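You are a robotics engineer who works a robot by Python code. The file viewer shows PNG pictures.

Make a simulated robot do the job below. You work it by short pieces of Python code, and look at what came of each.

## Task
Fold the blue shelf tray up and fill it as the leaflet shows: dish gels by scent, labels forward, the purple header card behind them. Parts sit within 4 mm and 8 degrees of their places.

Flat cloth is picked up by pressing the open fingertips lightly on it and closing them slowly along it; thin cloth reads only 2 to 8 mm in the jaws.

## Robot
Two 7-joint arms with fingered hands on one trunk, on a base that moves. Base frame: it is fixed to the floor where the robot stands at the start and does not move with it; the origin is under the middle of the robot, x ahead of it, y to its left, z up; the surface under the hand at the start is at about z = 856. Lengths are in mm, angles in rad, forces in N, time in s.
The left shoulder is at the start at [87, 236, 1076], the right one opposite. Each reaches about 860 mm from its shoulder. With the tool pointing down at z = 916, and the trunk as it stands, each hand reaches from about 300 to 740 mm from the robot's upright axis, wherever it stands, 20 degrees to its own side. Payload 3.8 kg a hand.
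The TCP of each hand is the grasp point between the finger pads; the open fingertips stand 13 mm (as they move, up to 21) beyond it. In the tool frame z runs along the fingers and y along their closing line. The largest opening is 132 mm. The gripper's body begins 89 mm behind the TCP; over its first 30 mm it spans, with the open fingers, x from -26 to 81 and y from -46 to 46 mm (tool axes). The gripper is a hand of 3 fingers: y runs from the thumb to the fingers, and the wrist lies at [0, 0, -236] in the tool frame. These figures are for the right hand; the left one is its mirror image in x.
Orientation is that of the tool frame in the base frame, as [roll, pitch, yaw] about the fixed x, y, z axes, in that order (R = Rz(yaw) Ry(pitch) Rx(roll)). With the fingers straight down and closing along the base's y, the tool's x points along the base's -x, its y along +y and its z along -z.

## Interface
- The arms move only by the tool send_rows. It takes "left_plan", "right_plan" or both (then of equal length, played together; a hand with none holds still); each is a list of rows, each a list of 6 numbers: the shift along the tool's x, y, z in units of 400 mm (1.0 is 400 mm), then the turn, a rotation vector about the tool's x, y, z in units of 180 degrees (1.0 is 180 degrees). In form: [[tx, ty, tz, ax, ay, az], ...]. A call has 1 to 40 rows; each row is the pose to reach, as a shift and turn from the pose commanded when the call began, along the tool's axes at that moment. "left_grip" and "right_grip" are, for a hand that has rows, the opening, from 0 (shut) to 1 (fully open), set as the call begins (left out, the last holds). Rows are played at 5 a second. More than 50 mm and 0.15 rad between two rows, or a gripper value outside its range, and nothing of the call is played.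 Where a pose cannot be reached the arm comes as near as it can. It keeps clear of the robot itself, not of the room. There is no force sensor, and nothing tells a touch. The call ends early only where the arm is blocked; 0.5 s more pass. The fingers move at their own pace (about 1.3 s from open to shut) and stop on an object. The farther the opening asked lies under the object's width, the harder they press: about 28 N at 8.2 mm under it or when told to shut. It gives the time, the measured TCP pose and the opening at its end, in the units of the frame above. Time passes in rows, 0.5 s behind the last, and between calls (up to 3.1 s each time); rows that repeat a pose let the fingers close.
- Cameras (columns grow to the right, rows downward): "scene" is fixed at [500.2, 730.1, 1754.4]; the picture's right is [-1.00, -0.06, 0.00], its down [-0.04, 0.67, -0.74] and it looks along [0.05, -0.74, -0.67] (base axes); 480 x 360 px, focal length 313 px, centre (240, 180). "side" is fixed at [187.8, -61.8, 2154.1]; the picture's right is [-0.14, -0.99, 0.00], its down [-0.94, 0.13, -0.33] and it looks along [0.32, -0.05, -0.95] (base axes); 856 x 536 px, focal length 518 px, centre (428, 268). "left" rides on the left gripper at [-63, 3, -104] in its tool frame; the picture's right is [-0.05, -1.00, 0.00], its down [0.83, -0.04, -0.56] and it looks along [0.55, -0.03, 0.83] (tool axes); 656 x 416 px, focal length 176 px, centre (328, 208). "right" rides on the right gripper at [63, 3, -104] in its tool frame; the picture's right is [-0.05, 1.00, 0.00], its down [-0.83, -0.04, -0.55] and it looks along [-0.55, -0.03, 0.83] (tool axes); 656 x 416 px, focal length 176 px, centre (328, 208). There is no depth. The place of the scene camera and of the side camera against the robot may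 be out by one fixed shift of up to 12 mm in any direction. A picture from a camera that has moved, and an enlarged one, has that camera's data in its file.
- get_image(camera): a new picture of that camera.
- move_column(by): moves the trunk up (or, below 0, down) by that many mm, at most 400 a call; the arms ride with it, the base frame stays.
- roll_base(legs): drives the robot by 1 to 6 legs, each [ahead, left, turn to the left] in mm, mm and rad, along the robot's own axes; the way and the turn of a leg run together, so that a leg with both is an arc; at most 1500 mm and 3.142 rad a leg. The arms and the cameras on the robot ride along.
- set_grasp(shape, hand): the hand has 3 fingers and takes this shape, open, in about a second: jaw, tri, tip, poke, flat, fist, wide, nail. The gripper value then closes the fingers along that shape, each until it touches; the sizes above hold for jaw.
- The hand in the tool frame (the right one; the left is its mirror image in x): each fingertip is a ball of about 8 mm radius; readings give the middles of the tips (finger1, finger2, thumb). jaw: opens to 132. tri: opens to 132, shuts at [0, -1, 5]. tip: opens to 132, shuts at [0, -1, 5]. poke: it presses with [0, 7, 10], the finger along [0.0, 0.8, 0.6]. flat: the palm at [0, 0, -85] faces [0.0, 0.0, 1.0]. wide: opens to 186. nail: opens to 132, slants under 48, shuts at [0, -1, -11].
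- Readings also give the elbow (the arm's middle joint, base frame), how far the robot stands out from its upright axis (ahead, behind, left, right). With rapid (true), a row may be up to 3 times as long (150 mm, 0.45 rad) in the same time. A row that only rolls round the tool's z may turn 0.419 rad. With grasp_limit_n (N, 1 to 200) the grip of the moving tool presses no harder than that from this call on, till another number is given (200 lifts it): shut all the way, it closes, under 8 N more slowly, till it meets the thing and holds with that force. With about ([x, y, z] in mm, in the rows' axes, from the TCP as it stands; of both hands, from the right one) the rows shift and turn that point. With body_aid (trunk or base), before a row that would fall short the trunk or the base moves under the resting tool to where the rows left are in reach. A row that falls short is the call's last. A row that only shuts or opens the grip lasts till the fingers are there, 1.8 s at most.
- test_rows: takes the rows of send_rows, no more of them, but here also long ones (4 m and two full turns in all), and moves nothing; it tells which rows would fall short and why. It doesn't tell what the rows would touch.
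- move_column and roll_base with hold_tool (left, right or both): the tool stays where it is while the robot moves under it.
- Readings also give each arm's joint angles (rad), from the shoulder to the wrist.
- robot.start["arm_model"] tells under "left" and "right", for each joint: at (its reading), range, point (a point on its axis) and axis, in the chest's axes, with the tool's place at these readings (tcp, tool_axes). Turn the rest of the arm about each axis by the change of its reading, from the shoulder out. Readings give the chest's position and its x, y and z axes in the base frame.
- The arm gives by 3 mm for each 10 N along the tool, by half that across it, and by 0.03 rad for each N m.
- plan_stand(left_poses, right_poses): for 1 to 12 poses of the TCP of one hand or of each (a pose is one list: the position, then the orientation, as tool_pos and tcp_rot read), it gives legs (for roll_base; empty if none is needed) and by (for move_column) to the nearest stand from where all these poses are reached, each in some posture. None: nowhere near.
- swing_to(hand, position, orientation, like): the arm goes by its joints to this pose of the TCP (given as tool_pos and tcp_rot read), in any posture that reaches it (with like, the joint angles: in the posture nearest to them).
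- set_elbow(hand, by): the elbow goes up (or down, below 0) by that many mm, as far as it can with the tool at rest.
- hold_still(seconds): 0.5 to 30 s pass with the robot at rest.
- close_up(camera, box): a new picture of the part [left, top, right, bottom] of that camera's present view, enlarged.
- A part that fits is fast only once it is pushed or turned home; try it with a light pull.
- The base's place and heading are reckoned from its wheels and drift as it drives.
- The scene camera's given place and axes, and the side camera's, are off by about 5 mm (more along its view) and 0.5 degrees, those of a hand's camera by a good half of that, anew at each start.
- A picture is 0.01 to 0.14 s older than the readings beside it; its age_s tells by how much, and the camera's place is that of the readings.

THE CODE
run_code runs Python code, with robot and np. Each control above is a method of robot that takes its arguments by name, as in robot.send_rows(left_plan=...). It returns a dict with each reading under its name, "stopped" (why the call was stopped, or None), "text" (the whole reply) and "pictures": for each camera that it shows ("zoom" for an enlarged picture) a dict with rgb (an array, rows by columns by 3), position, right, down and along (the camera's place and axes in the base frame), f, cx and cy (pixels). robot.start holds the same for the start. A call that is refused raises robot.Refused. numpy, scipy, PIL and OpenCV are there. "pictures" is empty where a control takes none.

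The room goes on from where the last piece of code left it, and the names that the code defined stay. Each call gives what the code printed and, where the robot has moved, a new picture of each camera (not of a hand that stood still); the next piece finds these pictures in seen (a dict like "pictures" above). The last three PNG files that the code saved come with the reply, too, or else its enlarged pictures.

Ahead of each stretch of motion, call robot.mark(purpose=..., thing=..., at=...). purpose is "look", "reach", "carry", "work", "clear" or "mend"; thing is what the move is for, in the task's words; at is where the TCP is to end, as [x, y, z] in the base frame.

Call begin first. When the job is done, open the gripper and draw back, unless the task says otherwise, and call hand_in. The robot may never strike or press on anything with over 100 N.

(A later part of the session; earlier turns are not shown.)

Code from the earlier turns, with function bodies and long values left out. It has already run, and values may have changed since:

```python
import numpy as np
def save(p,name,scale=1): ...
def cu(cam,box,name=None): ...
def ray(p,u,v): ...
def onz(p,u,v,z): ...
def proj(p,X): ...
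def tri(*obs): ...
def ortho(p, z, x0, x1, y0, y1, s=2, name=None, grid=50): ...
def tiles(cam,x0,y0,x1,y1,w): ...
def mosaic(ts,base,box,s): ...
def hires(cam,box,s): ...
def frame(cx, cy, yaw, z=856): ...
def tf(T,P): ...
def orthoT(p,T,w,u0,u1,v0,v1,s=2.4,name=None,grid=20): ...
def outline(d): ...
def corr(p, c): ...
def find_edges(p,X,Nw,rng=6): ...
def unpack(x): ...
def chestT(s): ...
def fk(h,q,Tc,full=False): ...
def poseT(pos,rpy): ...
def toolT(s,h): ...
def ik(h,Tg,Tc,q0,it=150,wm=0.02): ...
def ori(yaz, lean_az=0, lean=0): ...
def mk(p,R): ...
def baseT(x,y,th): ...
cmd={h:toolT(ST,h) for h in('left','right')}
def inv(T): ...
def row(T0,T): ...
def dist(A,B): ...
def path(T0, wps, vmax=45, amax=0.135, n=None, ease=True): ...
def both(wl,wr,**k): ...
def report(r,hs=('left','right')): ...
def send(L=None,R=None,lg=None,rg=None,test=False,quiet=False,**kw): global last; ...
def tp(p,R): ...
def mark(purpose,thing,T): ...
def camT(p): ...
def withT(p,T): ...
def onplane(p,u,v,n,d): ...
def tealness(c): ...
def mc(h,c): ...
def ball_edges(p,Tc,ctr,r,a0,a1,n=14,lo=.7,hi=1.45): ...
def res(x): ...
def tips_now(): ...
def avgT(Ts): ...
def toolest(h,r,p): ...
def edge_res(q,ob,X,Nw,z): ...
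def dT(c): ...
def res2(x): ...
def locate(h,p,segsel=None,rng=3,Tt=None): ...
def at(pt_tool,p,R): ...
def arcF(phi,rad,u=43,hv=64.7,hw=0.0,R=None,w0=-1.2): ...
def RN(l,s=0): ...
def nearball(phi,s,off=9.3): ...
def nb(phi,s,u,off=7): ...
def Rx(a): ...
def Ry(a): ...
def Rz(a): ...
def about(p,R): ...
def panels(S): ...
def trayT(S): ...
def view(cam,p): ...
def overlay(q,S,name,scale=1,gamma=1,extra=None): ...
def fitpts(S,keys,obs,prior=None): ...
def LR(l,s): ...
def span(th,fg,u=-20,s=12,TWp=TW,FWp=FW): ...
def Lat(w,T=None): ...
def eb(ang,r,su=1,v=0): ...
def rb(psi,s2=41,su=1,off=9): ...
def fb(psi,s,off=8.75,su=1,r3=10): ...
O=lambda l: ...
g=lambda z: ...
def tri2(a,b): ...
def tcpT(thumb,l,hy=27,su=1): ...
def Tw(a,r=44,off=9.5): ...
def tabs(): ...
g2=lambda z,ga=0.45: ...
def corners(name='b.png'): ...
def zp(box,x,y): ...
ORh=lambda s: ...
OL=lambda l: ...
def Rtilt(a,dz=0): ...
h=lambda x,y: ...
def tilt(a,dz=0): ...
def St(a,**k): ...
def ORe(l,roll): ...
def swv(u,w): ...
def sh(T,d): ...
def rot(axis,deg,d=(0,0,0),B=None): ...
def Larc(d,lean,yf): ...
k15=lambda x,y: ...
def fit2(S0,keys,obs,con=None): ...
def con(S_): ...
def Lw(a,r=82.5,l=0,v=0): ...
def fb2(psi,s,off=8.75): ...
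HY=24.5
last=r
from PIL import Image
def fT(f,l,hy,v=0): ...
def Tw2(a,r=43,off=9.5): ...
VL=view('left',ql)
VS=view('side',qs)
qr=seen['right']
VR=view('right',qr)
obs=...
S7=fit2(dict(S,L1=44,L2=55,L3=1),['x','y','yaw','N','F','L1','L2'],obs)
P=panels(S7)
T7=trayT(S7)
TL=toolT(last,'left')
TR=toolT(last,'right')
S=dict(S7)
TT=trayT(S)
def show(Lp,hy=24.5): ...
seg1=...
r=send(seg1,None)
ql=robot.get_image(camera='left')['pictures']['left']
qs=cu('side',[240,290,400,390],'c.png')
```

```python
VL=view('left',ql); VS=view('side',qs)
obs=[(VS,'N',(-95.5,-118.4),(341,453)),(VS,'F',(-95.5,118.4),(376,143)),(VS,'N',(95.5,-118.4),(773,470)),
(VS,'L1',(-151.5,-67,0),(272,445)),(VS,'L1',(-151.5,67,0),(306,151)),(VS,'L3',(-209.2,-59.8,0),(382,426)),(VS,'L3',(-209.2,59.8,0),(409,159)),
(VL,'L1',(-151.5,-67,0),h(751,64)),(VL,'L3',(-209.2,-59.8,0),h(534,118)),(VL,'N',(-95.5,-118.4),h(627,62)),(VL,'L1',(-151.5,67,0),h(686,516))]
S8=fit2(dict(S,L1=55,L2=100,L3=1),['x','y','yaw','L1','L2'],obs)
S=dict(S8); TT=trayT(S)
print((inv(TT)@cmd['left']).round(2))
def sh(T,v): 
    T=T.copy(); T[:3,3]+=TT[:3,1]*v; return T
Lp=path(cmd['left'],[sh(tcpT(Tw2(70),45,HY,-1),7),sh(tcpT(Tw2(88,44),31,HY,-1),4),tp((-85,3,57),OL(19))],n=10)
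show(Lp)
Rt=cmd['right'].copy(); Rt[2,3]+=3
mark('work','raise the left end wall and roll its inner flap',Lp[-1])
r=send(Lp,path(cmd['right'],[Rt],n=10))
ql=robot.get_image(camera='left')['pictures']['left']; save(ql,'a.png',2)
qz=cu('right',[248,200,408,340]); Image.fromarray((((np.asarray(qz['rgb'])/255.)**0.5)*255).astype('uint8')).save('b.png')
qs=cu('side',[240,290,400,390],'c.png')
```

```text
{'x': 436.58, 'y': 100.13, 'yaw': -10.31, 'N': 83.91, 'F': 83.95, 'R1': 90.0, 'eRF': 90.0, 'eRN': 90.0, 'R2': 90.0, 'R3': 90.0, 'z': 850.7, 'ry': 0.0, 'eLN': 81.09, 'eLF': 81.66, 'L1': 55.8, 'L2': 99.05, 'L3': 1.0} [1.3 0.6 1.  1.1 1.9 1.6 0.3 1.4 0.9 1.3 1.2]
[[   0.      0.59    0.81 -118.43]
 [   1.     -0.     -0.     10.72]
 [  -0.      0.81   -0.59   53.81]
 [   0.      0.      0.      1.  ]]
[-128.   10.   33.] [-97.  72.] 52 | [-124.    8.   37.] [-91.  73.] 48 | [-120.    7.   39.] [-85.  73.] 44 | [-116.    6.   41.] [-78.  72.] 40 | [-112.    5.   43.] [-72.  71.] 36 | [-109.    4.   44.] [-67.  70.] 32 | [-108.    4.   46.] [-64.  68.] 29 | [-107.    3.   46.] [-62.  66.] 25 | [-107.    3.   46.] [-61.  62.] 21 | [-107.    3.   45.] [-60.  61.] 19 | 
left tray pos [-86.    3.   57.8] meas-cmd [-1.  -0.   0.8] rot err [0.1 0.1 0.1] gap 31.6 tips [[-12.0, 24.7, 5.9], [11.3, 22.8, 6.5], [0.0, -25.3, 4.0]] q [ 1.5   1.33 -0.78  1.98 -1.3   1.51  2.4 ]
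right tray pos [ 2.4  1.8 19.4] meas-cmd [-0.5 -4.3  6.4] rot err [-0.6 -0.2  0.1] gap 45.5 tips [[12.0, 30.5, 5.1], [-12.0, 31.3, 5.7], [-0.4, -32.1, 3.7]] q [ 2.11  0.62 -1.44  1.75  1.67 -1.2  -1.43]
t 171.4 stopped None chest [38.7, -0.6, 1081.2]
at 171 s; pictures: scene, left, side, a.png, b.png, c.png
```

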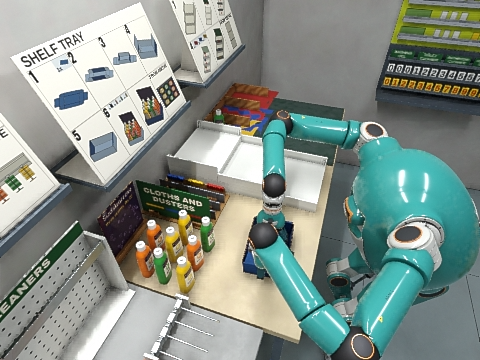

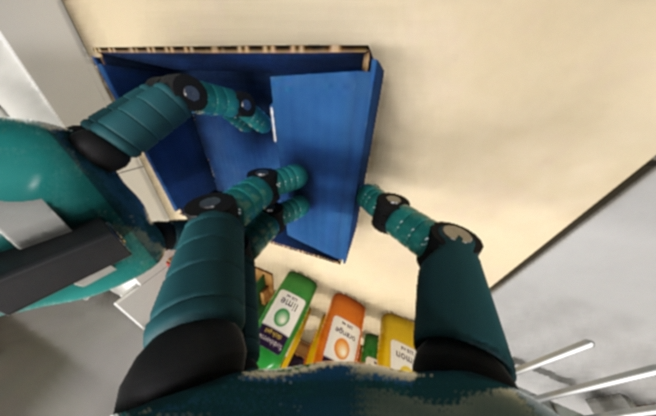

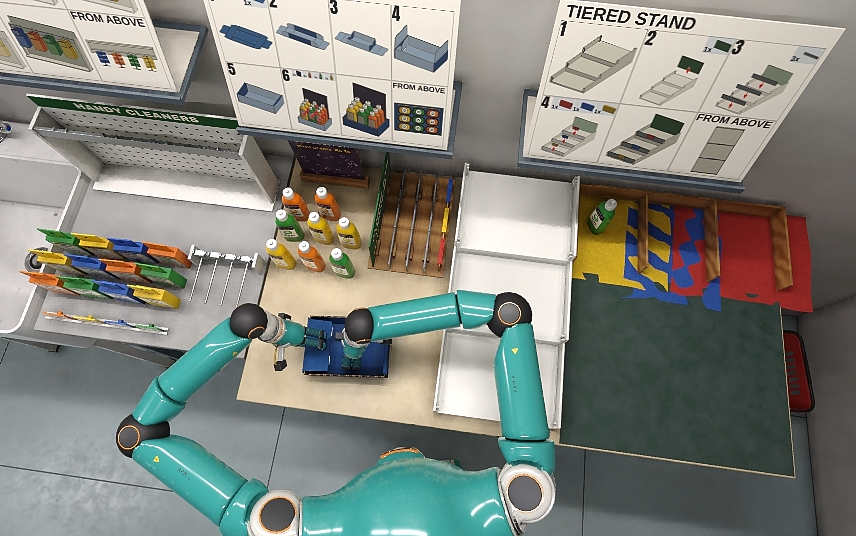

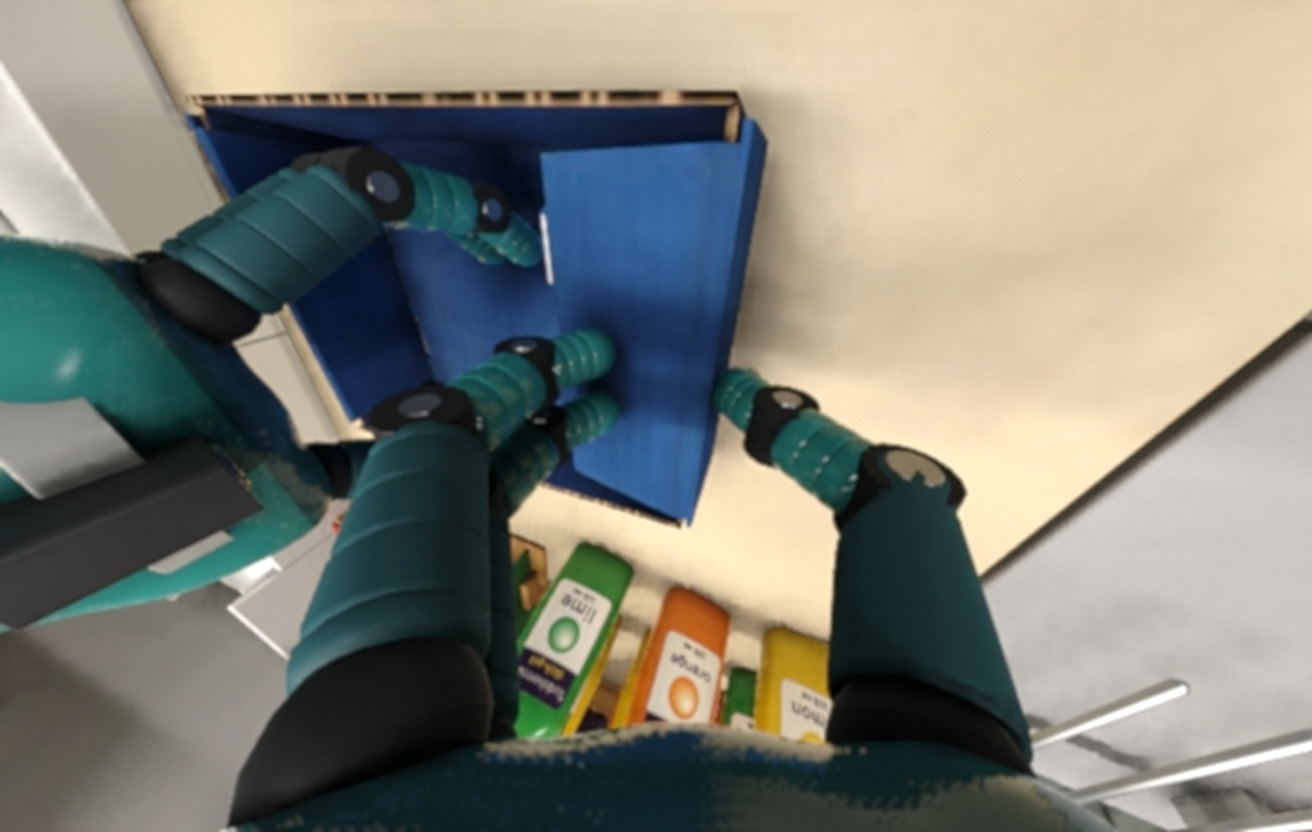

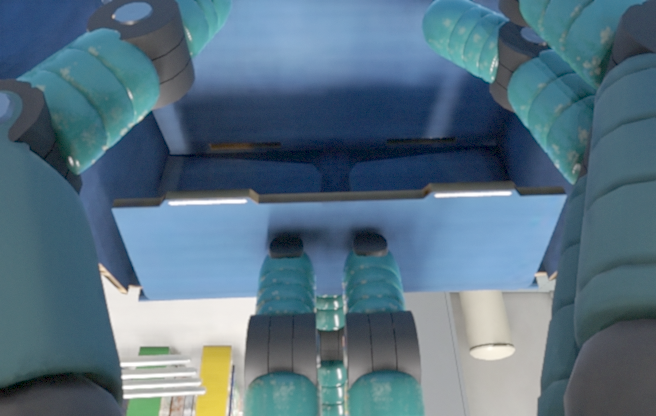

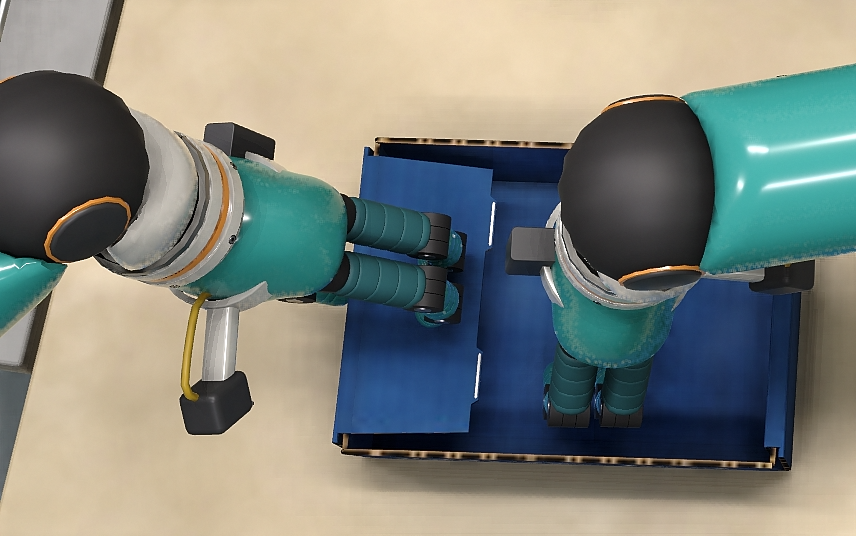

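```python
VL=view('left',ql); VS=view('side',qs); VZ=view('right',qz)
obs=[(VS,'N',(-95.5,-118.4),(343,450)),(VS,'F',(-95.5,118.4),(377,141)),(VS,'N',(95.5,-118.4),(774,466)),
(VS,'L1',(-151.5,-67,0),(333,441)),(VS,'L1',(-151.5,67,0),(365,147)),(VS,'L3',(-209.2,-59.8,0),(468,431)),(VS,'L3',(-209.2,59.8,0),(493,169)),
(VL,'L3',(-209.2,-59.8,0),h(542,154)),(VL,'N',(-95.5,-118.4),h(735,104)),(VL,'L3',(-209.2,59.8,0),h(576,470)),(VZ,'L3',(-209.2,59.8,0),(112,208)),(VZ,'L3',(-209.2,-59.8,0),(566,196))]
S9=fit2(dict(S,L1=88,L2=95,L3=10),['x','y','yaw','L1','L2','L3'],obs)
S=dict(S9); TT=trayT(S)
Lp=path(cmd['left'],[tp((-84,1,51),OL(14)),tp((-83.5,0,43),OL(9)),tp((-85.5,0,36),OL(5)),tp((-88,0,32),OL(1))],n=9)
show(Lp)
mark('work','roll the left inner flap down over the ears',Lp[-1])
r=send(Lp,None)
ql=robot.get_image(camera='left')['pictures']['left']; save(ql,'a.png',2)
qz=cu('right',[248,200,408,340]); Image.fromarray((((np.asarray(qz['rgb'])/255.)**0.5)*255).astype('uint8')).save('b.png')
qs=cu('side',[240,290,400,390],'c.png')
```

```text
{'x': 437.78, 'y': 99.39, 'yaw': -10.19, 'N': 83.91, 'F': 83.95, 'R1': 90.0, 'eRF': 90.0, 'eRN': 90.0, 'R2': 90.0, 'R3': 90.0, 'z': 850.7, 'ry': 0.0, 'eLN': 81.09, 'eLF': 81.66, 'L1': 88.22, 'L2': 85.04, 'L3': 16.04} [1.8 0.3 0.5 2.1 0.5 2.  1.1 1.6 0.7 0.8 3.3 1.6]
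[-107.    2.   44.] [-60.  59.] 18 | [-107.    1.   43.] [-59.  55.] 16 | [-107.    1.   40.] [-59.  51.] 13 | [-107.    0.   38.] [-59.  46.] 11 | [-107.   -0.   35.] [-59.  42.] 9 | [-108.   -0.   32.] [-60.  37.] 7 | [-110.    0.   29.] [-61.  32.] 4 | [-112.   -0.   28.] [-63.  29.] 2 | [-112.    0.   28.] [-63.  28.] 1 | 
left tray pos [-85.3   0.1  32.3] meas-cmd [2.7 0.1 0.3] rot err [ 0.4 -0.2  0.2] gap 31.7 tips [[-12.0, 24.4, 4.8], [11.9, 24.1, 4.8], [-0.6, -23.6, 4.3]] q [ 1.63  1.2  -0.93  2.05 -1.53  1.69  2.61]
t 173.5 stopped None chest [38.8, -1.0, 1081.2]
at 174 s; pictures: scene, left, side, a.png, b.png, c.png
```

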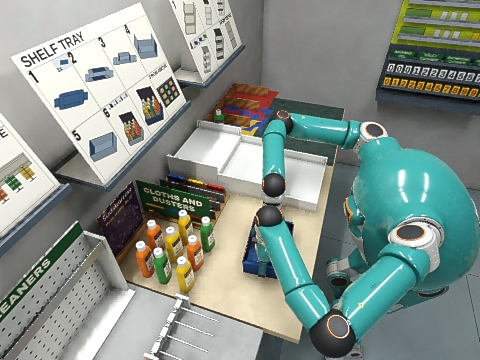

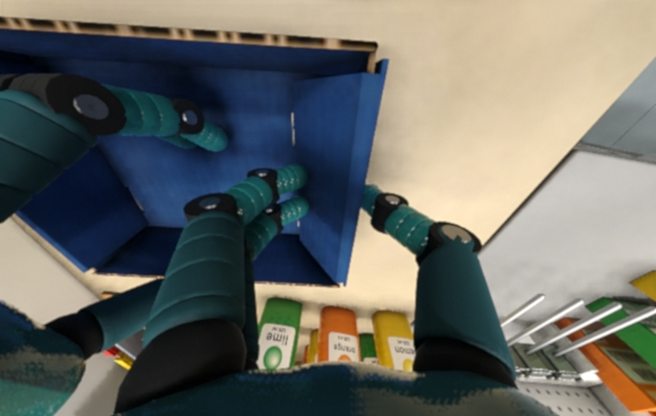

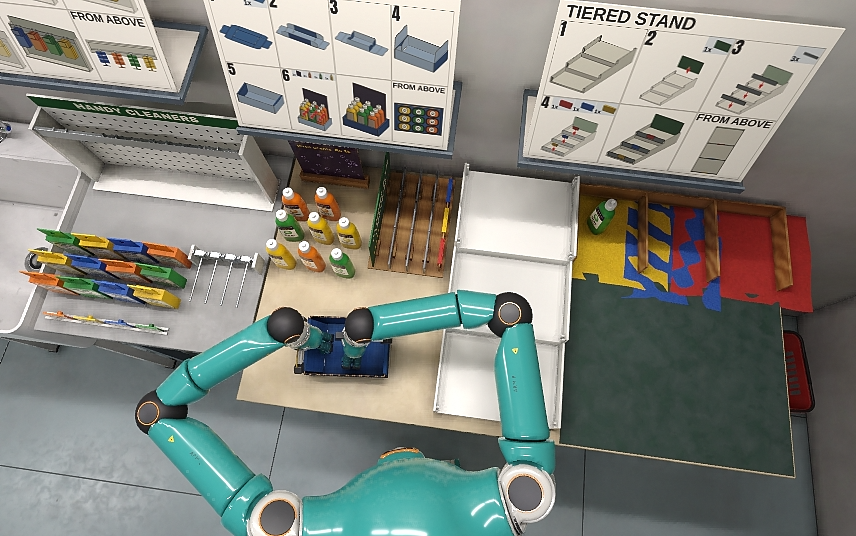

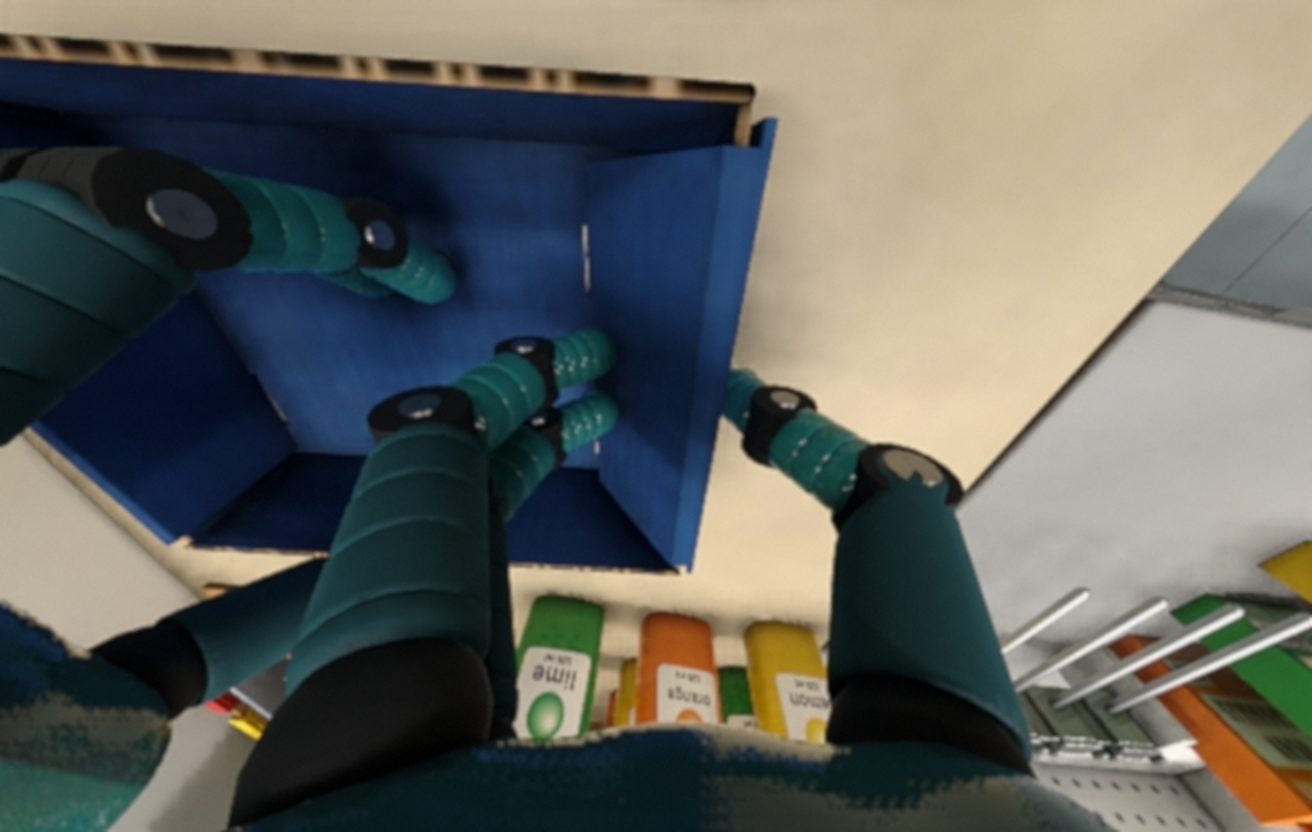

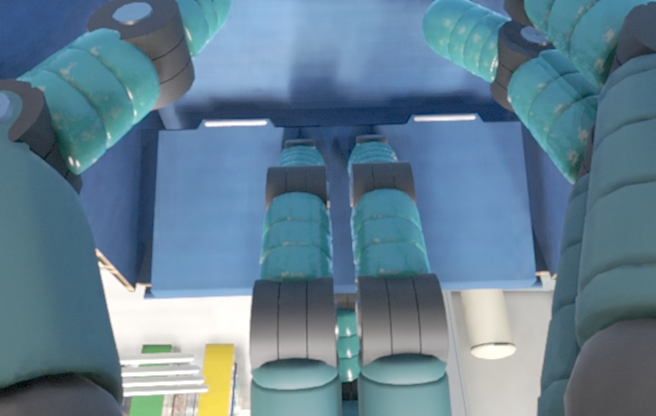

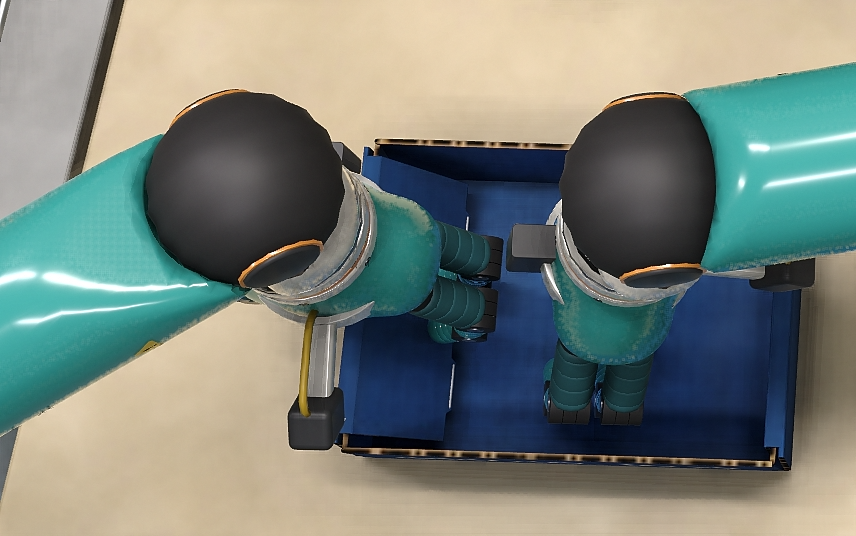

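```python
Lp=[tp((-91,0,30),OL(0)),tp((-93.5,0,27.5),OL(0)),tp((-94.5,0,26),OL(0)),tp((-94.5,0,26),OL(0)),tp((-94.5,0,25),OL(0))]
mark('work','press the left inner flap home over the ears',Lp[-1])
r=send(Lp,None,lg=0,grasp_limit_n=16)
def look2():
    global ql,qz,qs
    ql=robot.get_image(camera='left')['pictures']['left']; save(ql,'a.png',2)
    qz=cu('right',[278,236,388,306]); Image.fromarray((((np.asarray(qz['rgb'])/255.)**0.5)*255).astype('uint8')).resize((1312,832),Image.LANCZOS).save('b.png')
    qs=cu('side',[285,305,365,385],'c.png')
look2()
```

```text
left tray pos [-94.    0.2  23.1] meas-cmd [ 0.5  0.2 -1.9] rot err [0.1 0.  0.1] gap 22.4 tips [[-12.2, 22.3, 5.0], [12.1, 22.4, 3.7], [0.2, -13.4, 3.4]] q [ 1.61  1.21 -0.95  2.05 -1.55  1.7   2.6 ]
t 175.1 stopped None chest [39.4, -0.4, 1080.6]
at 175 s; pictures: scene, left, side, a.png, b.png, c.png
```

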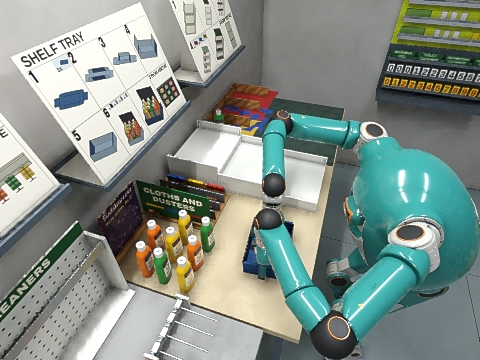

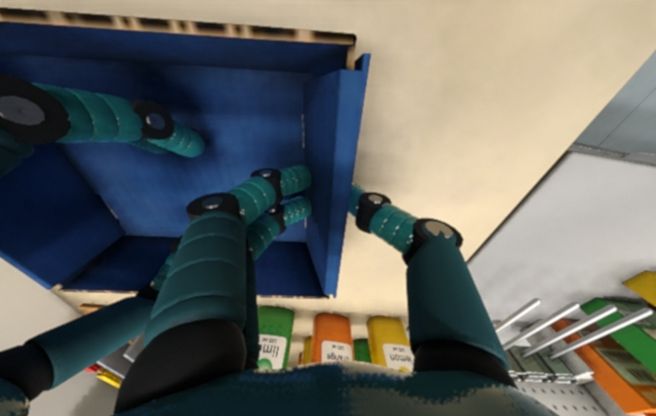

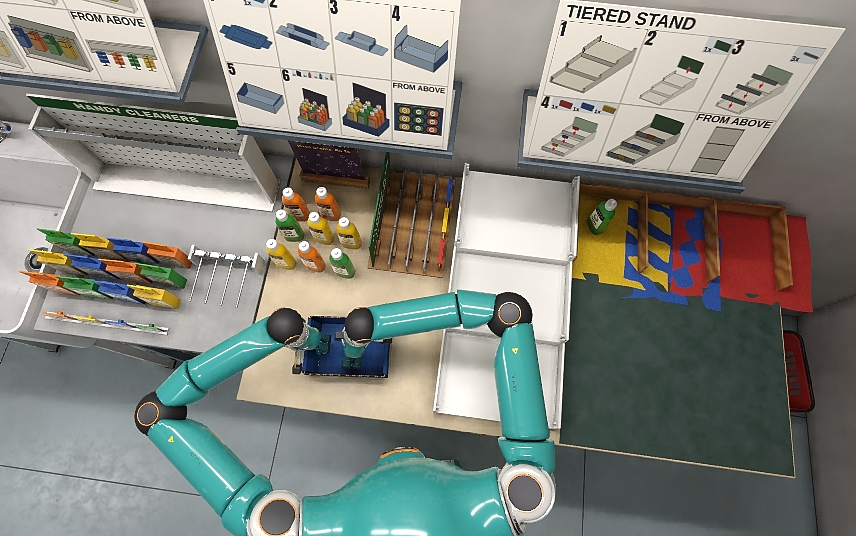

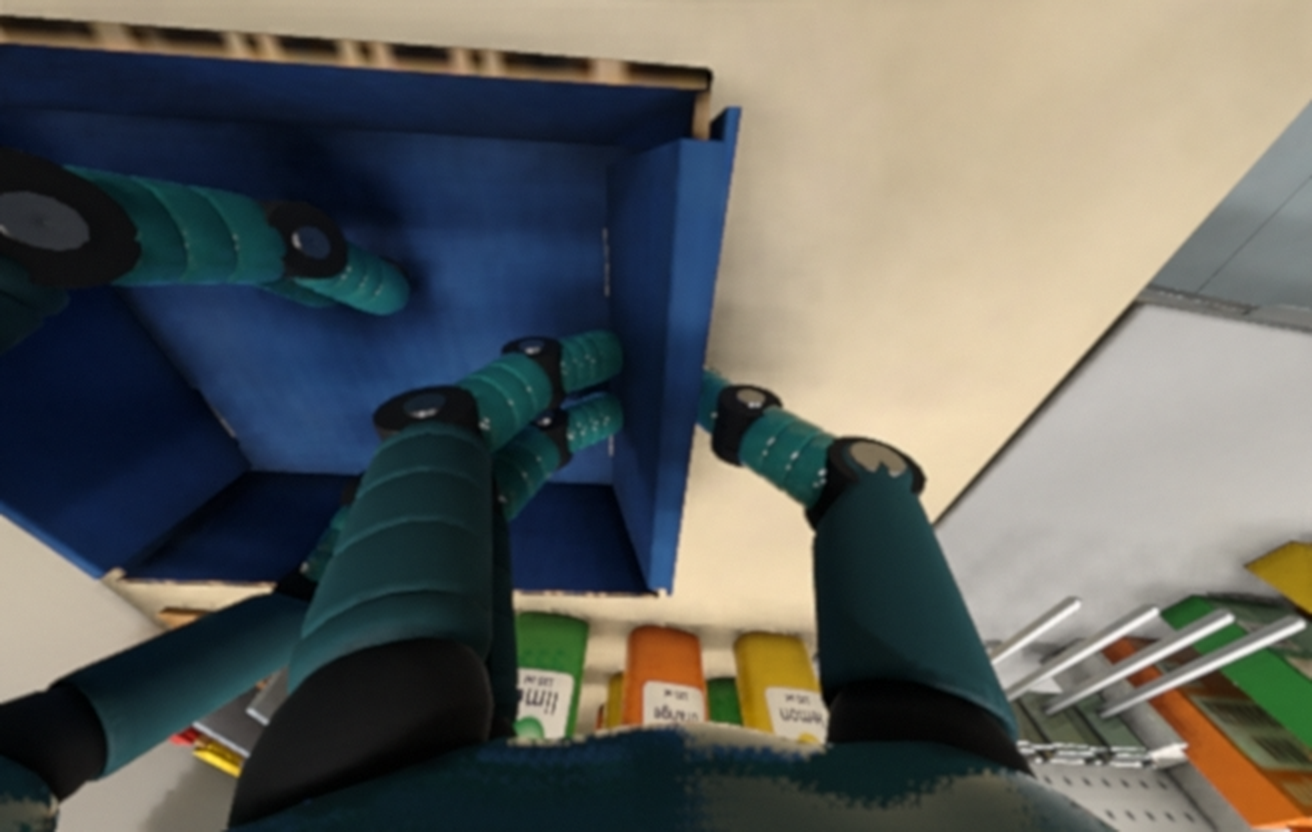

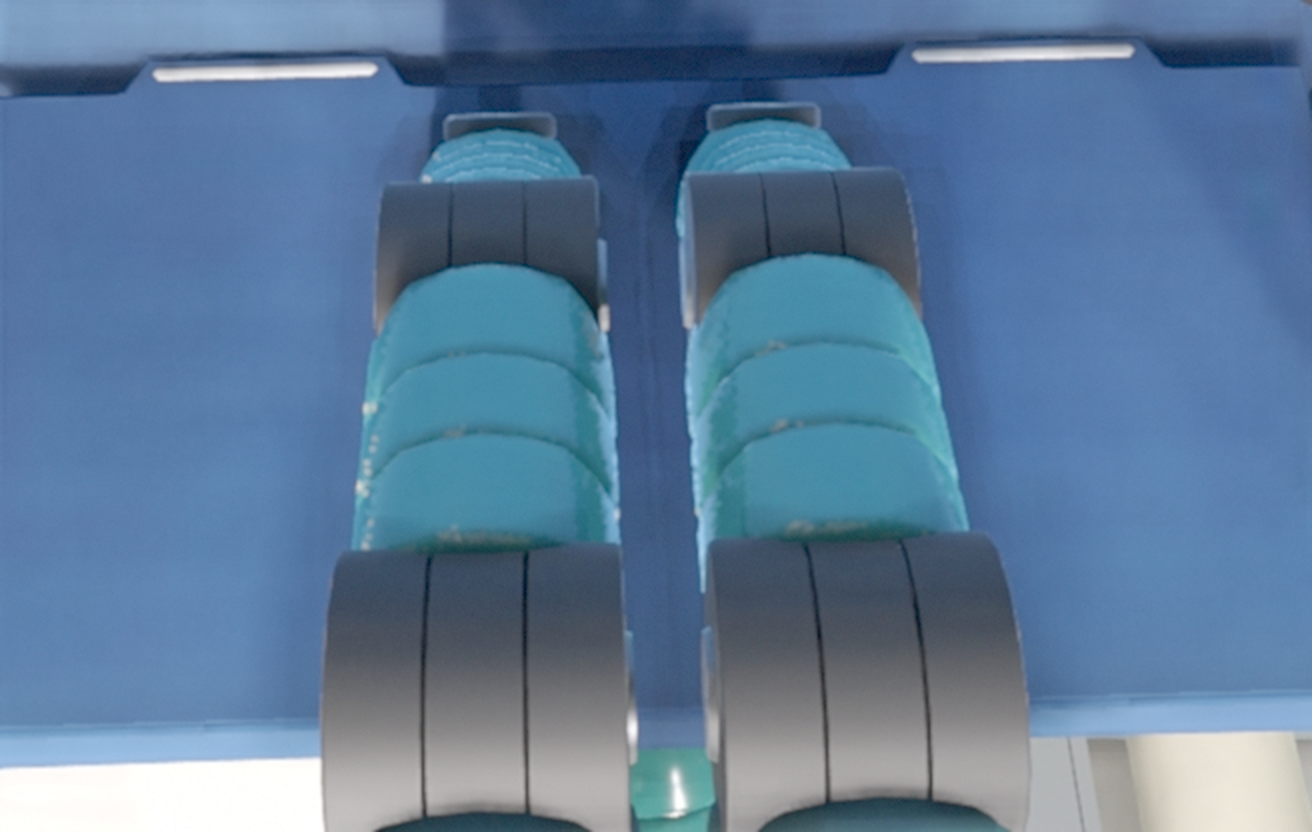

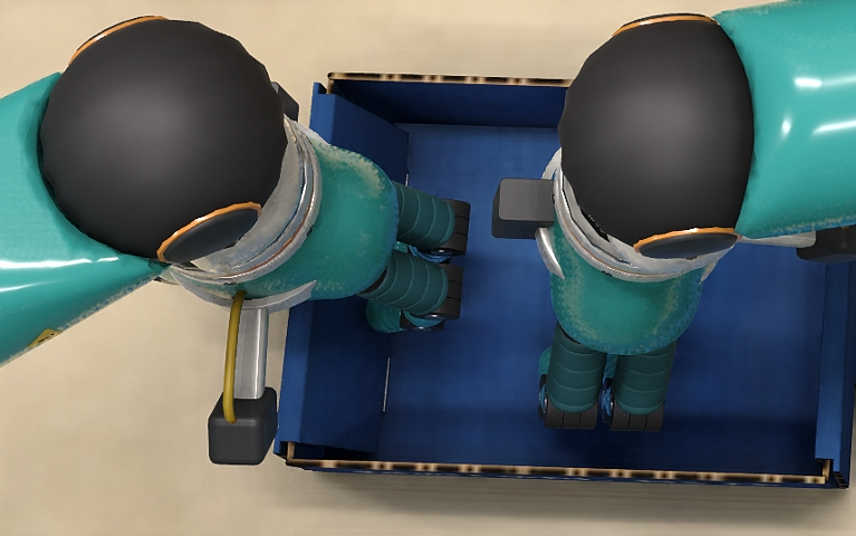

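```python
Lp=[tp((-94.5,0,26),OL(0))]*4
r=send(Lp,None,lg=0,grasp_limit_n=200)
look2()
```

```text
left tray pos [-98.    1.9  21.4] meas-cmd [-3.5  1.9 -4.6] rot err [0.2 0.3 0.2] gap 15.5 tips [[-11.9, 12.9, 3.3], [12.3, 13.7, 3.4], [0.1, -8.2, 1.2]] q [ 1.61  1.21 -0.95  2.04 -1.56  1.7   2.6 ]
t 176.4 stopped None chest [39.8, 0.0, 1080.6]
at 176 s; pictures: scene, left, side, a.png, b.png, c.png
```

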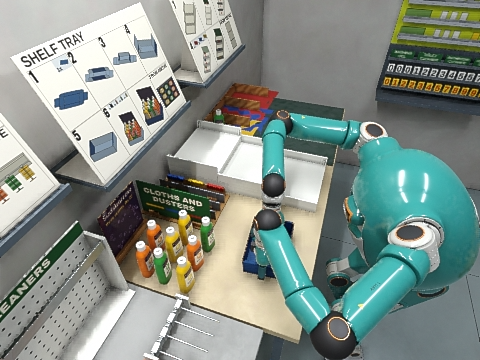

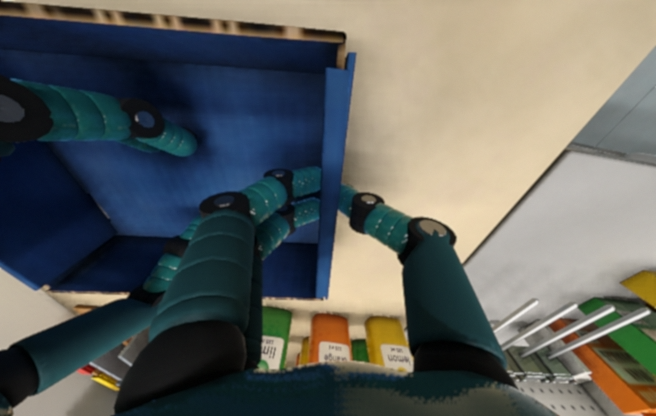

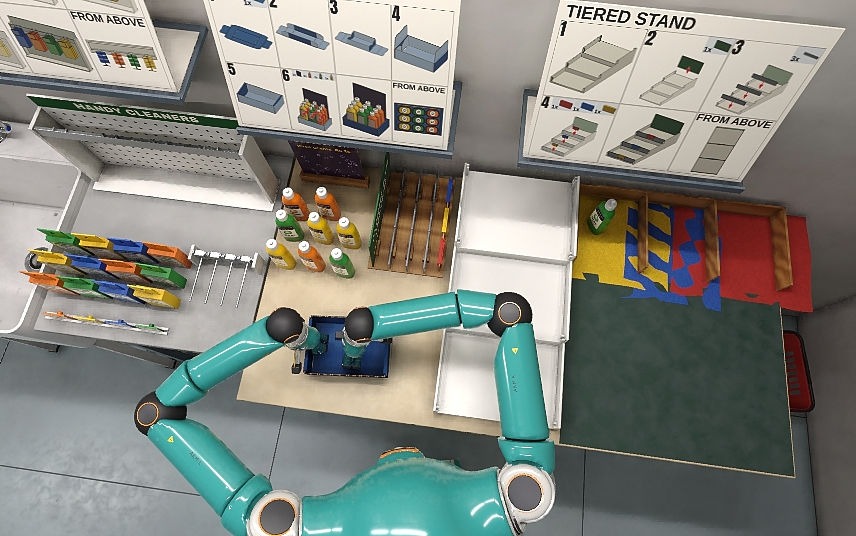

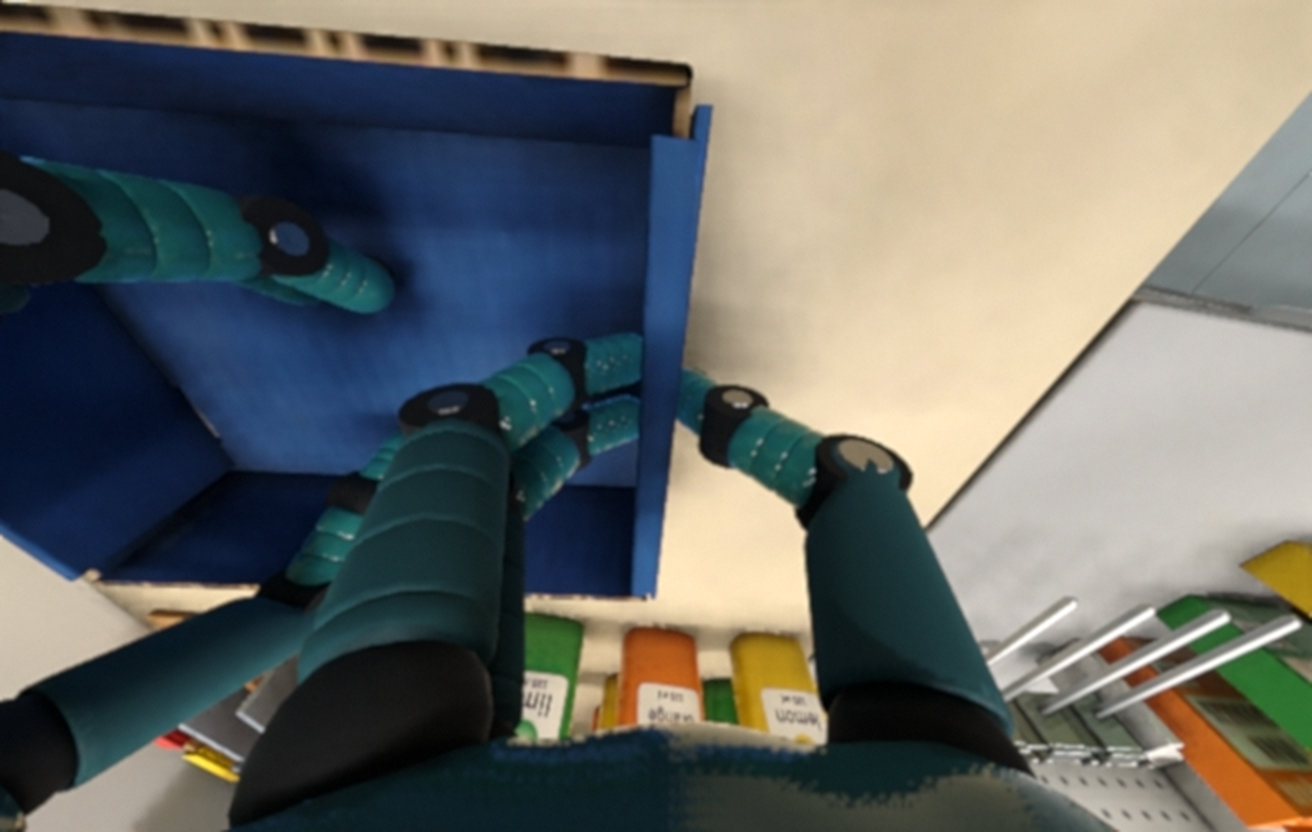

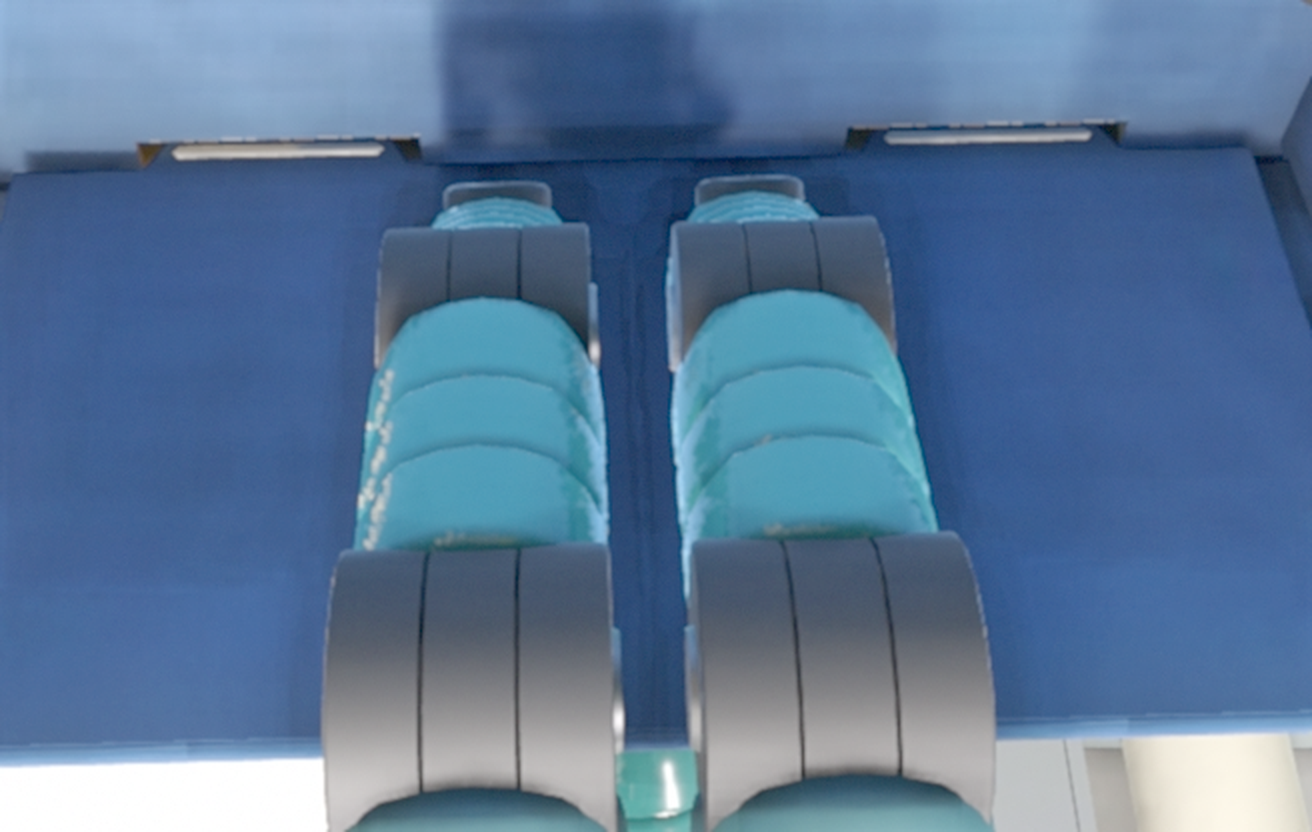

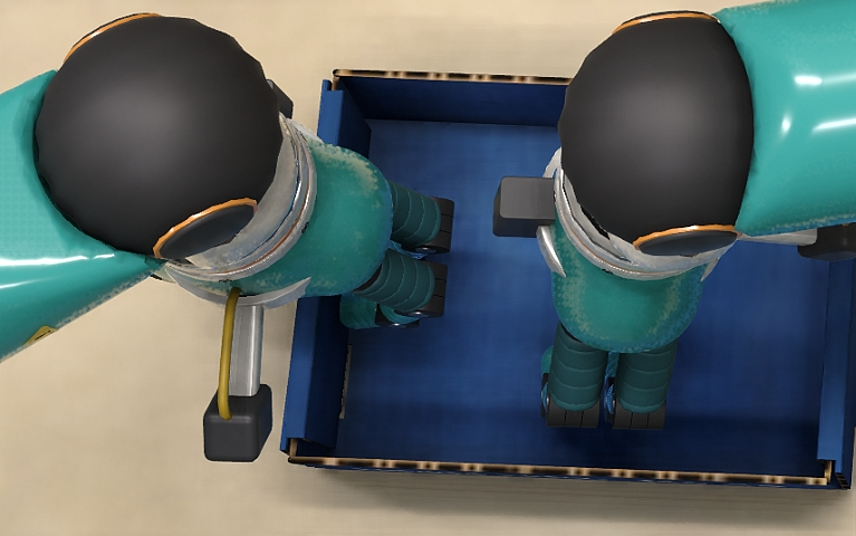

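```python
Lp=[tp((-96,1,22),OL(0)),tp((-96,1,20),OL(0)),tp((-96,1,18.5),OL(0)),tp((-96,1,17.5),OL(0))]
mark('work','press the left tabs into their slots',Lp[-1])
r=send(Lp,None,lg=0,grasp_limit_n=11)
look2()
```

```text
left tray pos [-97.3   1.2  19.9] meas-cmd [-1.3  0.2  2.4] rot err [0.3 0.2 0.3] gap 14.0 tips [[-12.2, 14.2, 2.4], [12.1, 15.1, 3.4], [-0.4, -8.0, 2.4]] q [ 1.6   1.21 -0.95  2.04 -1.57  1.69  2.59]
t 177.7 stopped None chest [38.9, -0.4, 1080.6]
at 178 s; pictures: scene, side, a.png, b.png, c.png
```

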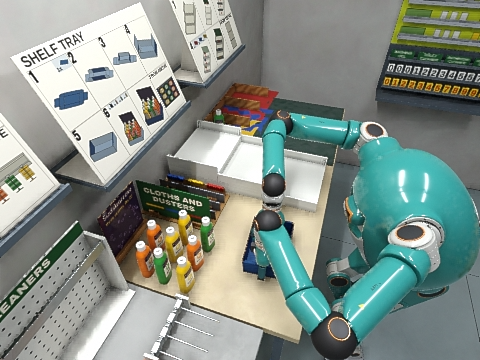

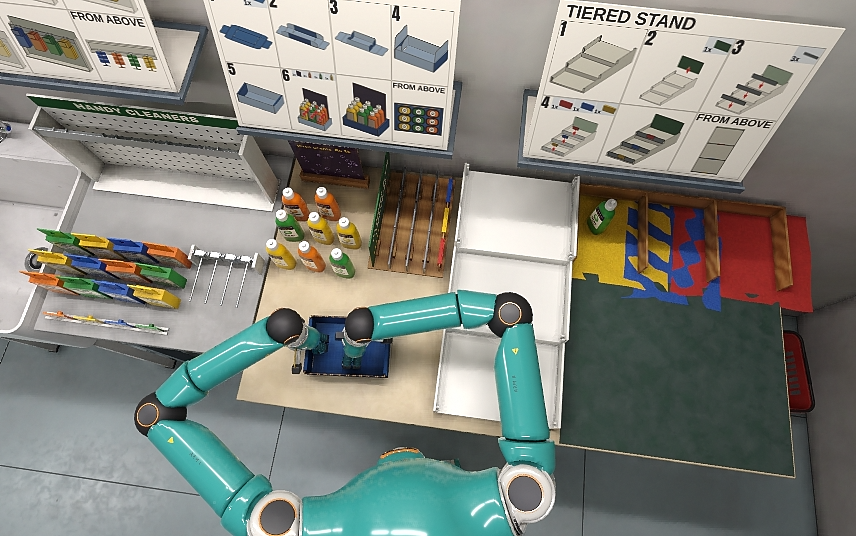

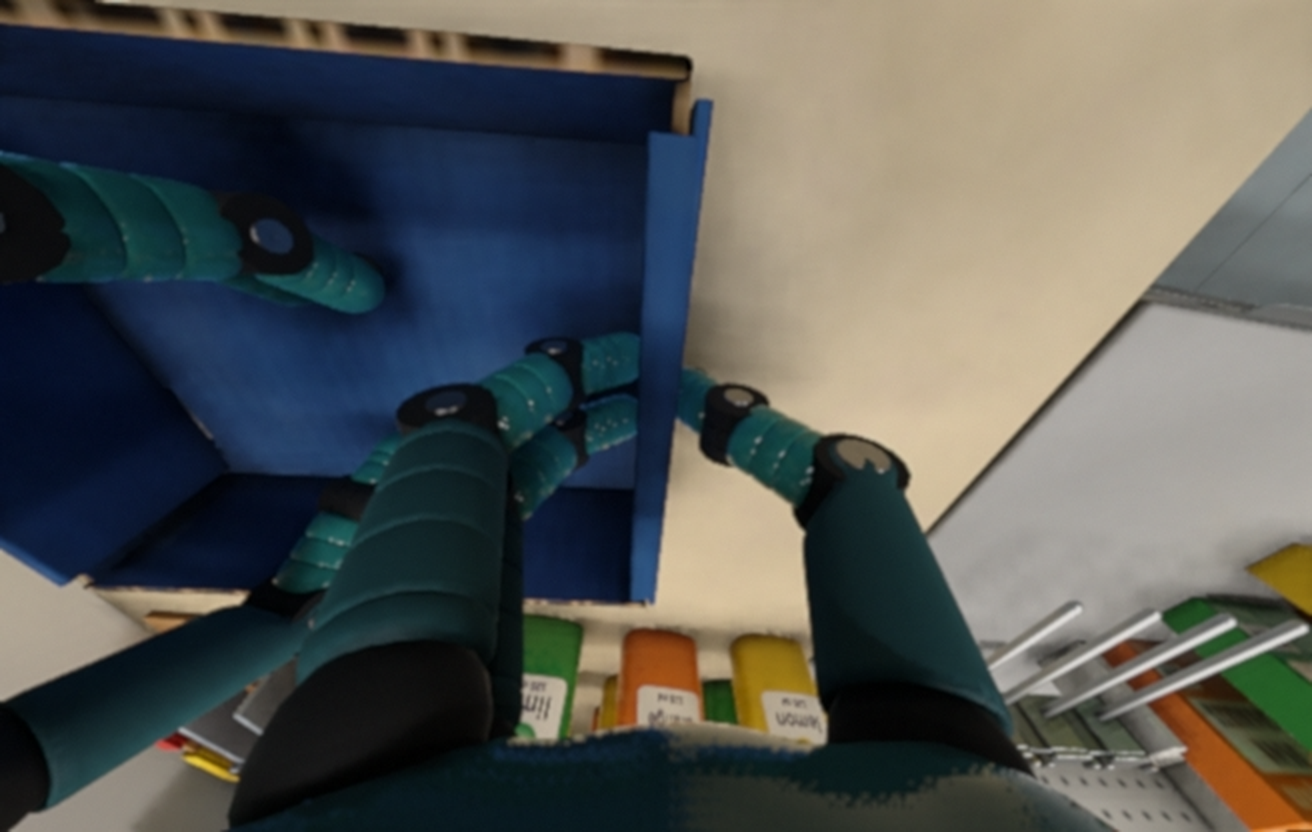

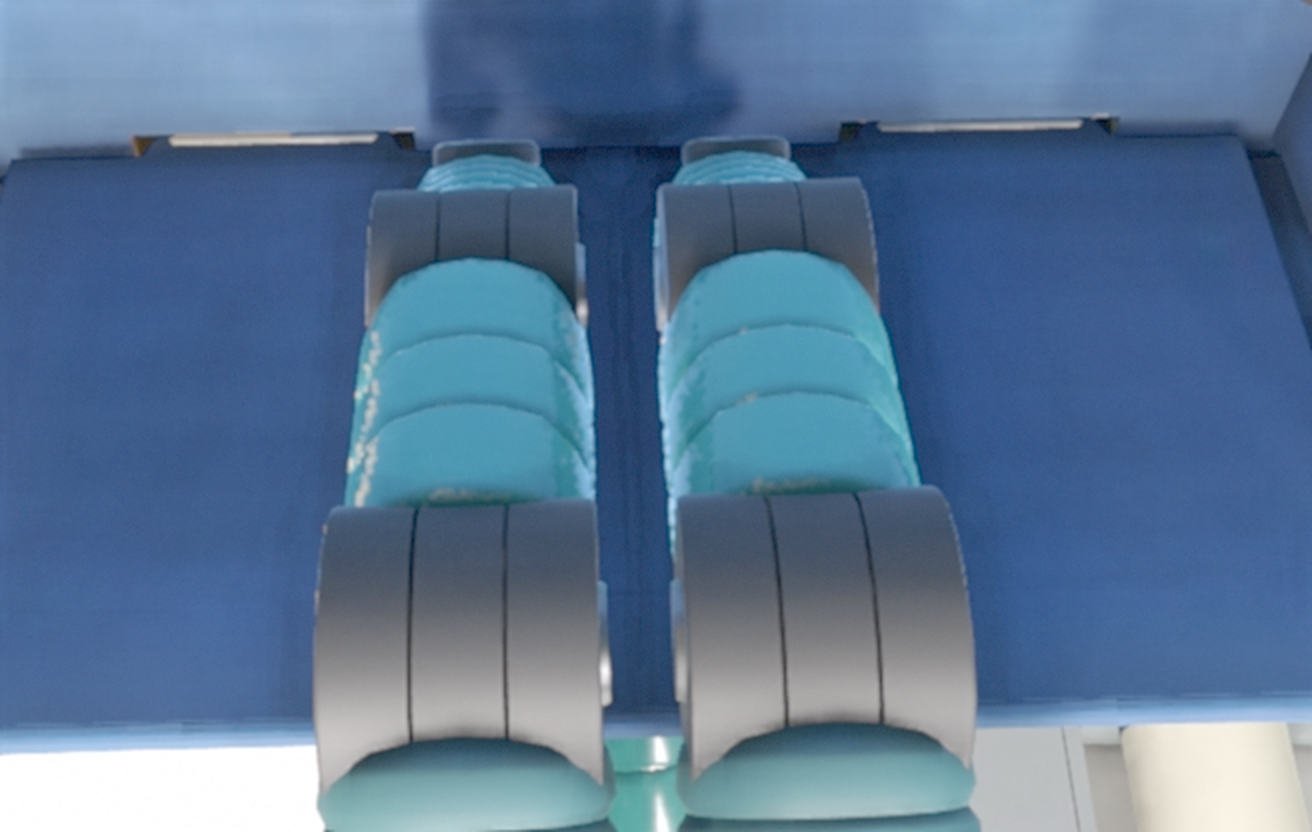

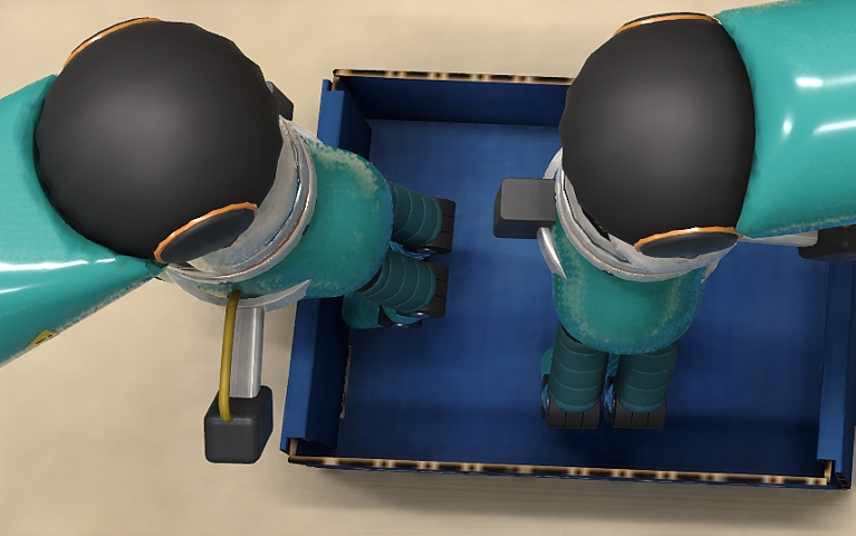

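```python
Lp=[tp((-96,1,16.5),OL(0)),tp((-96,1,16),OL(0)),tp((-96,1,16),OL(0))]
r=send(Lp,None,lg=0,grasp_limit_n=3)
look2()
```

```text
left tray pos [-95.4   2.3  15.2] meas-cmd [ 0.6  1.3 -0.8] rot err [0.3 0.3 0.1] gap 14.0 tips [[-11.9, 15.8, 4.1], [11.9, 17.9, 3.6], [-0.6, -10.5, 3.1]] q [ 1.6   1.21 -0.96  2.04 -1.57  1.68  2.59]
t 178.7 stopped None chest [39.5, -0.4, 1080.6]
at 179 s; pictures: scene, left, side, a.png, b.png, c.png
```

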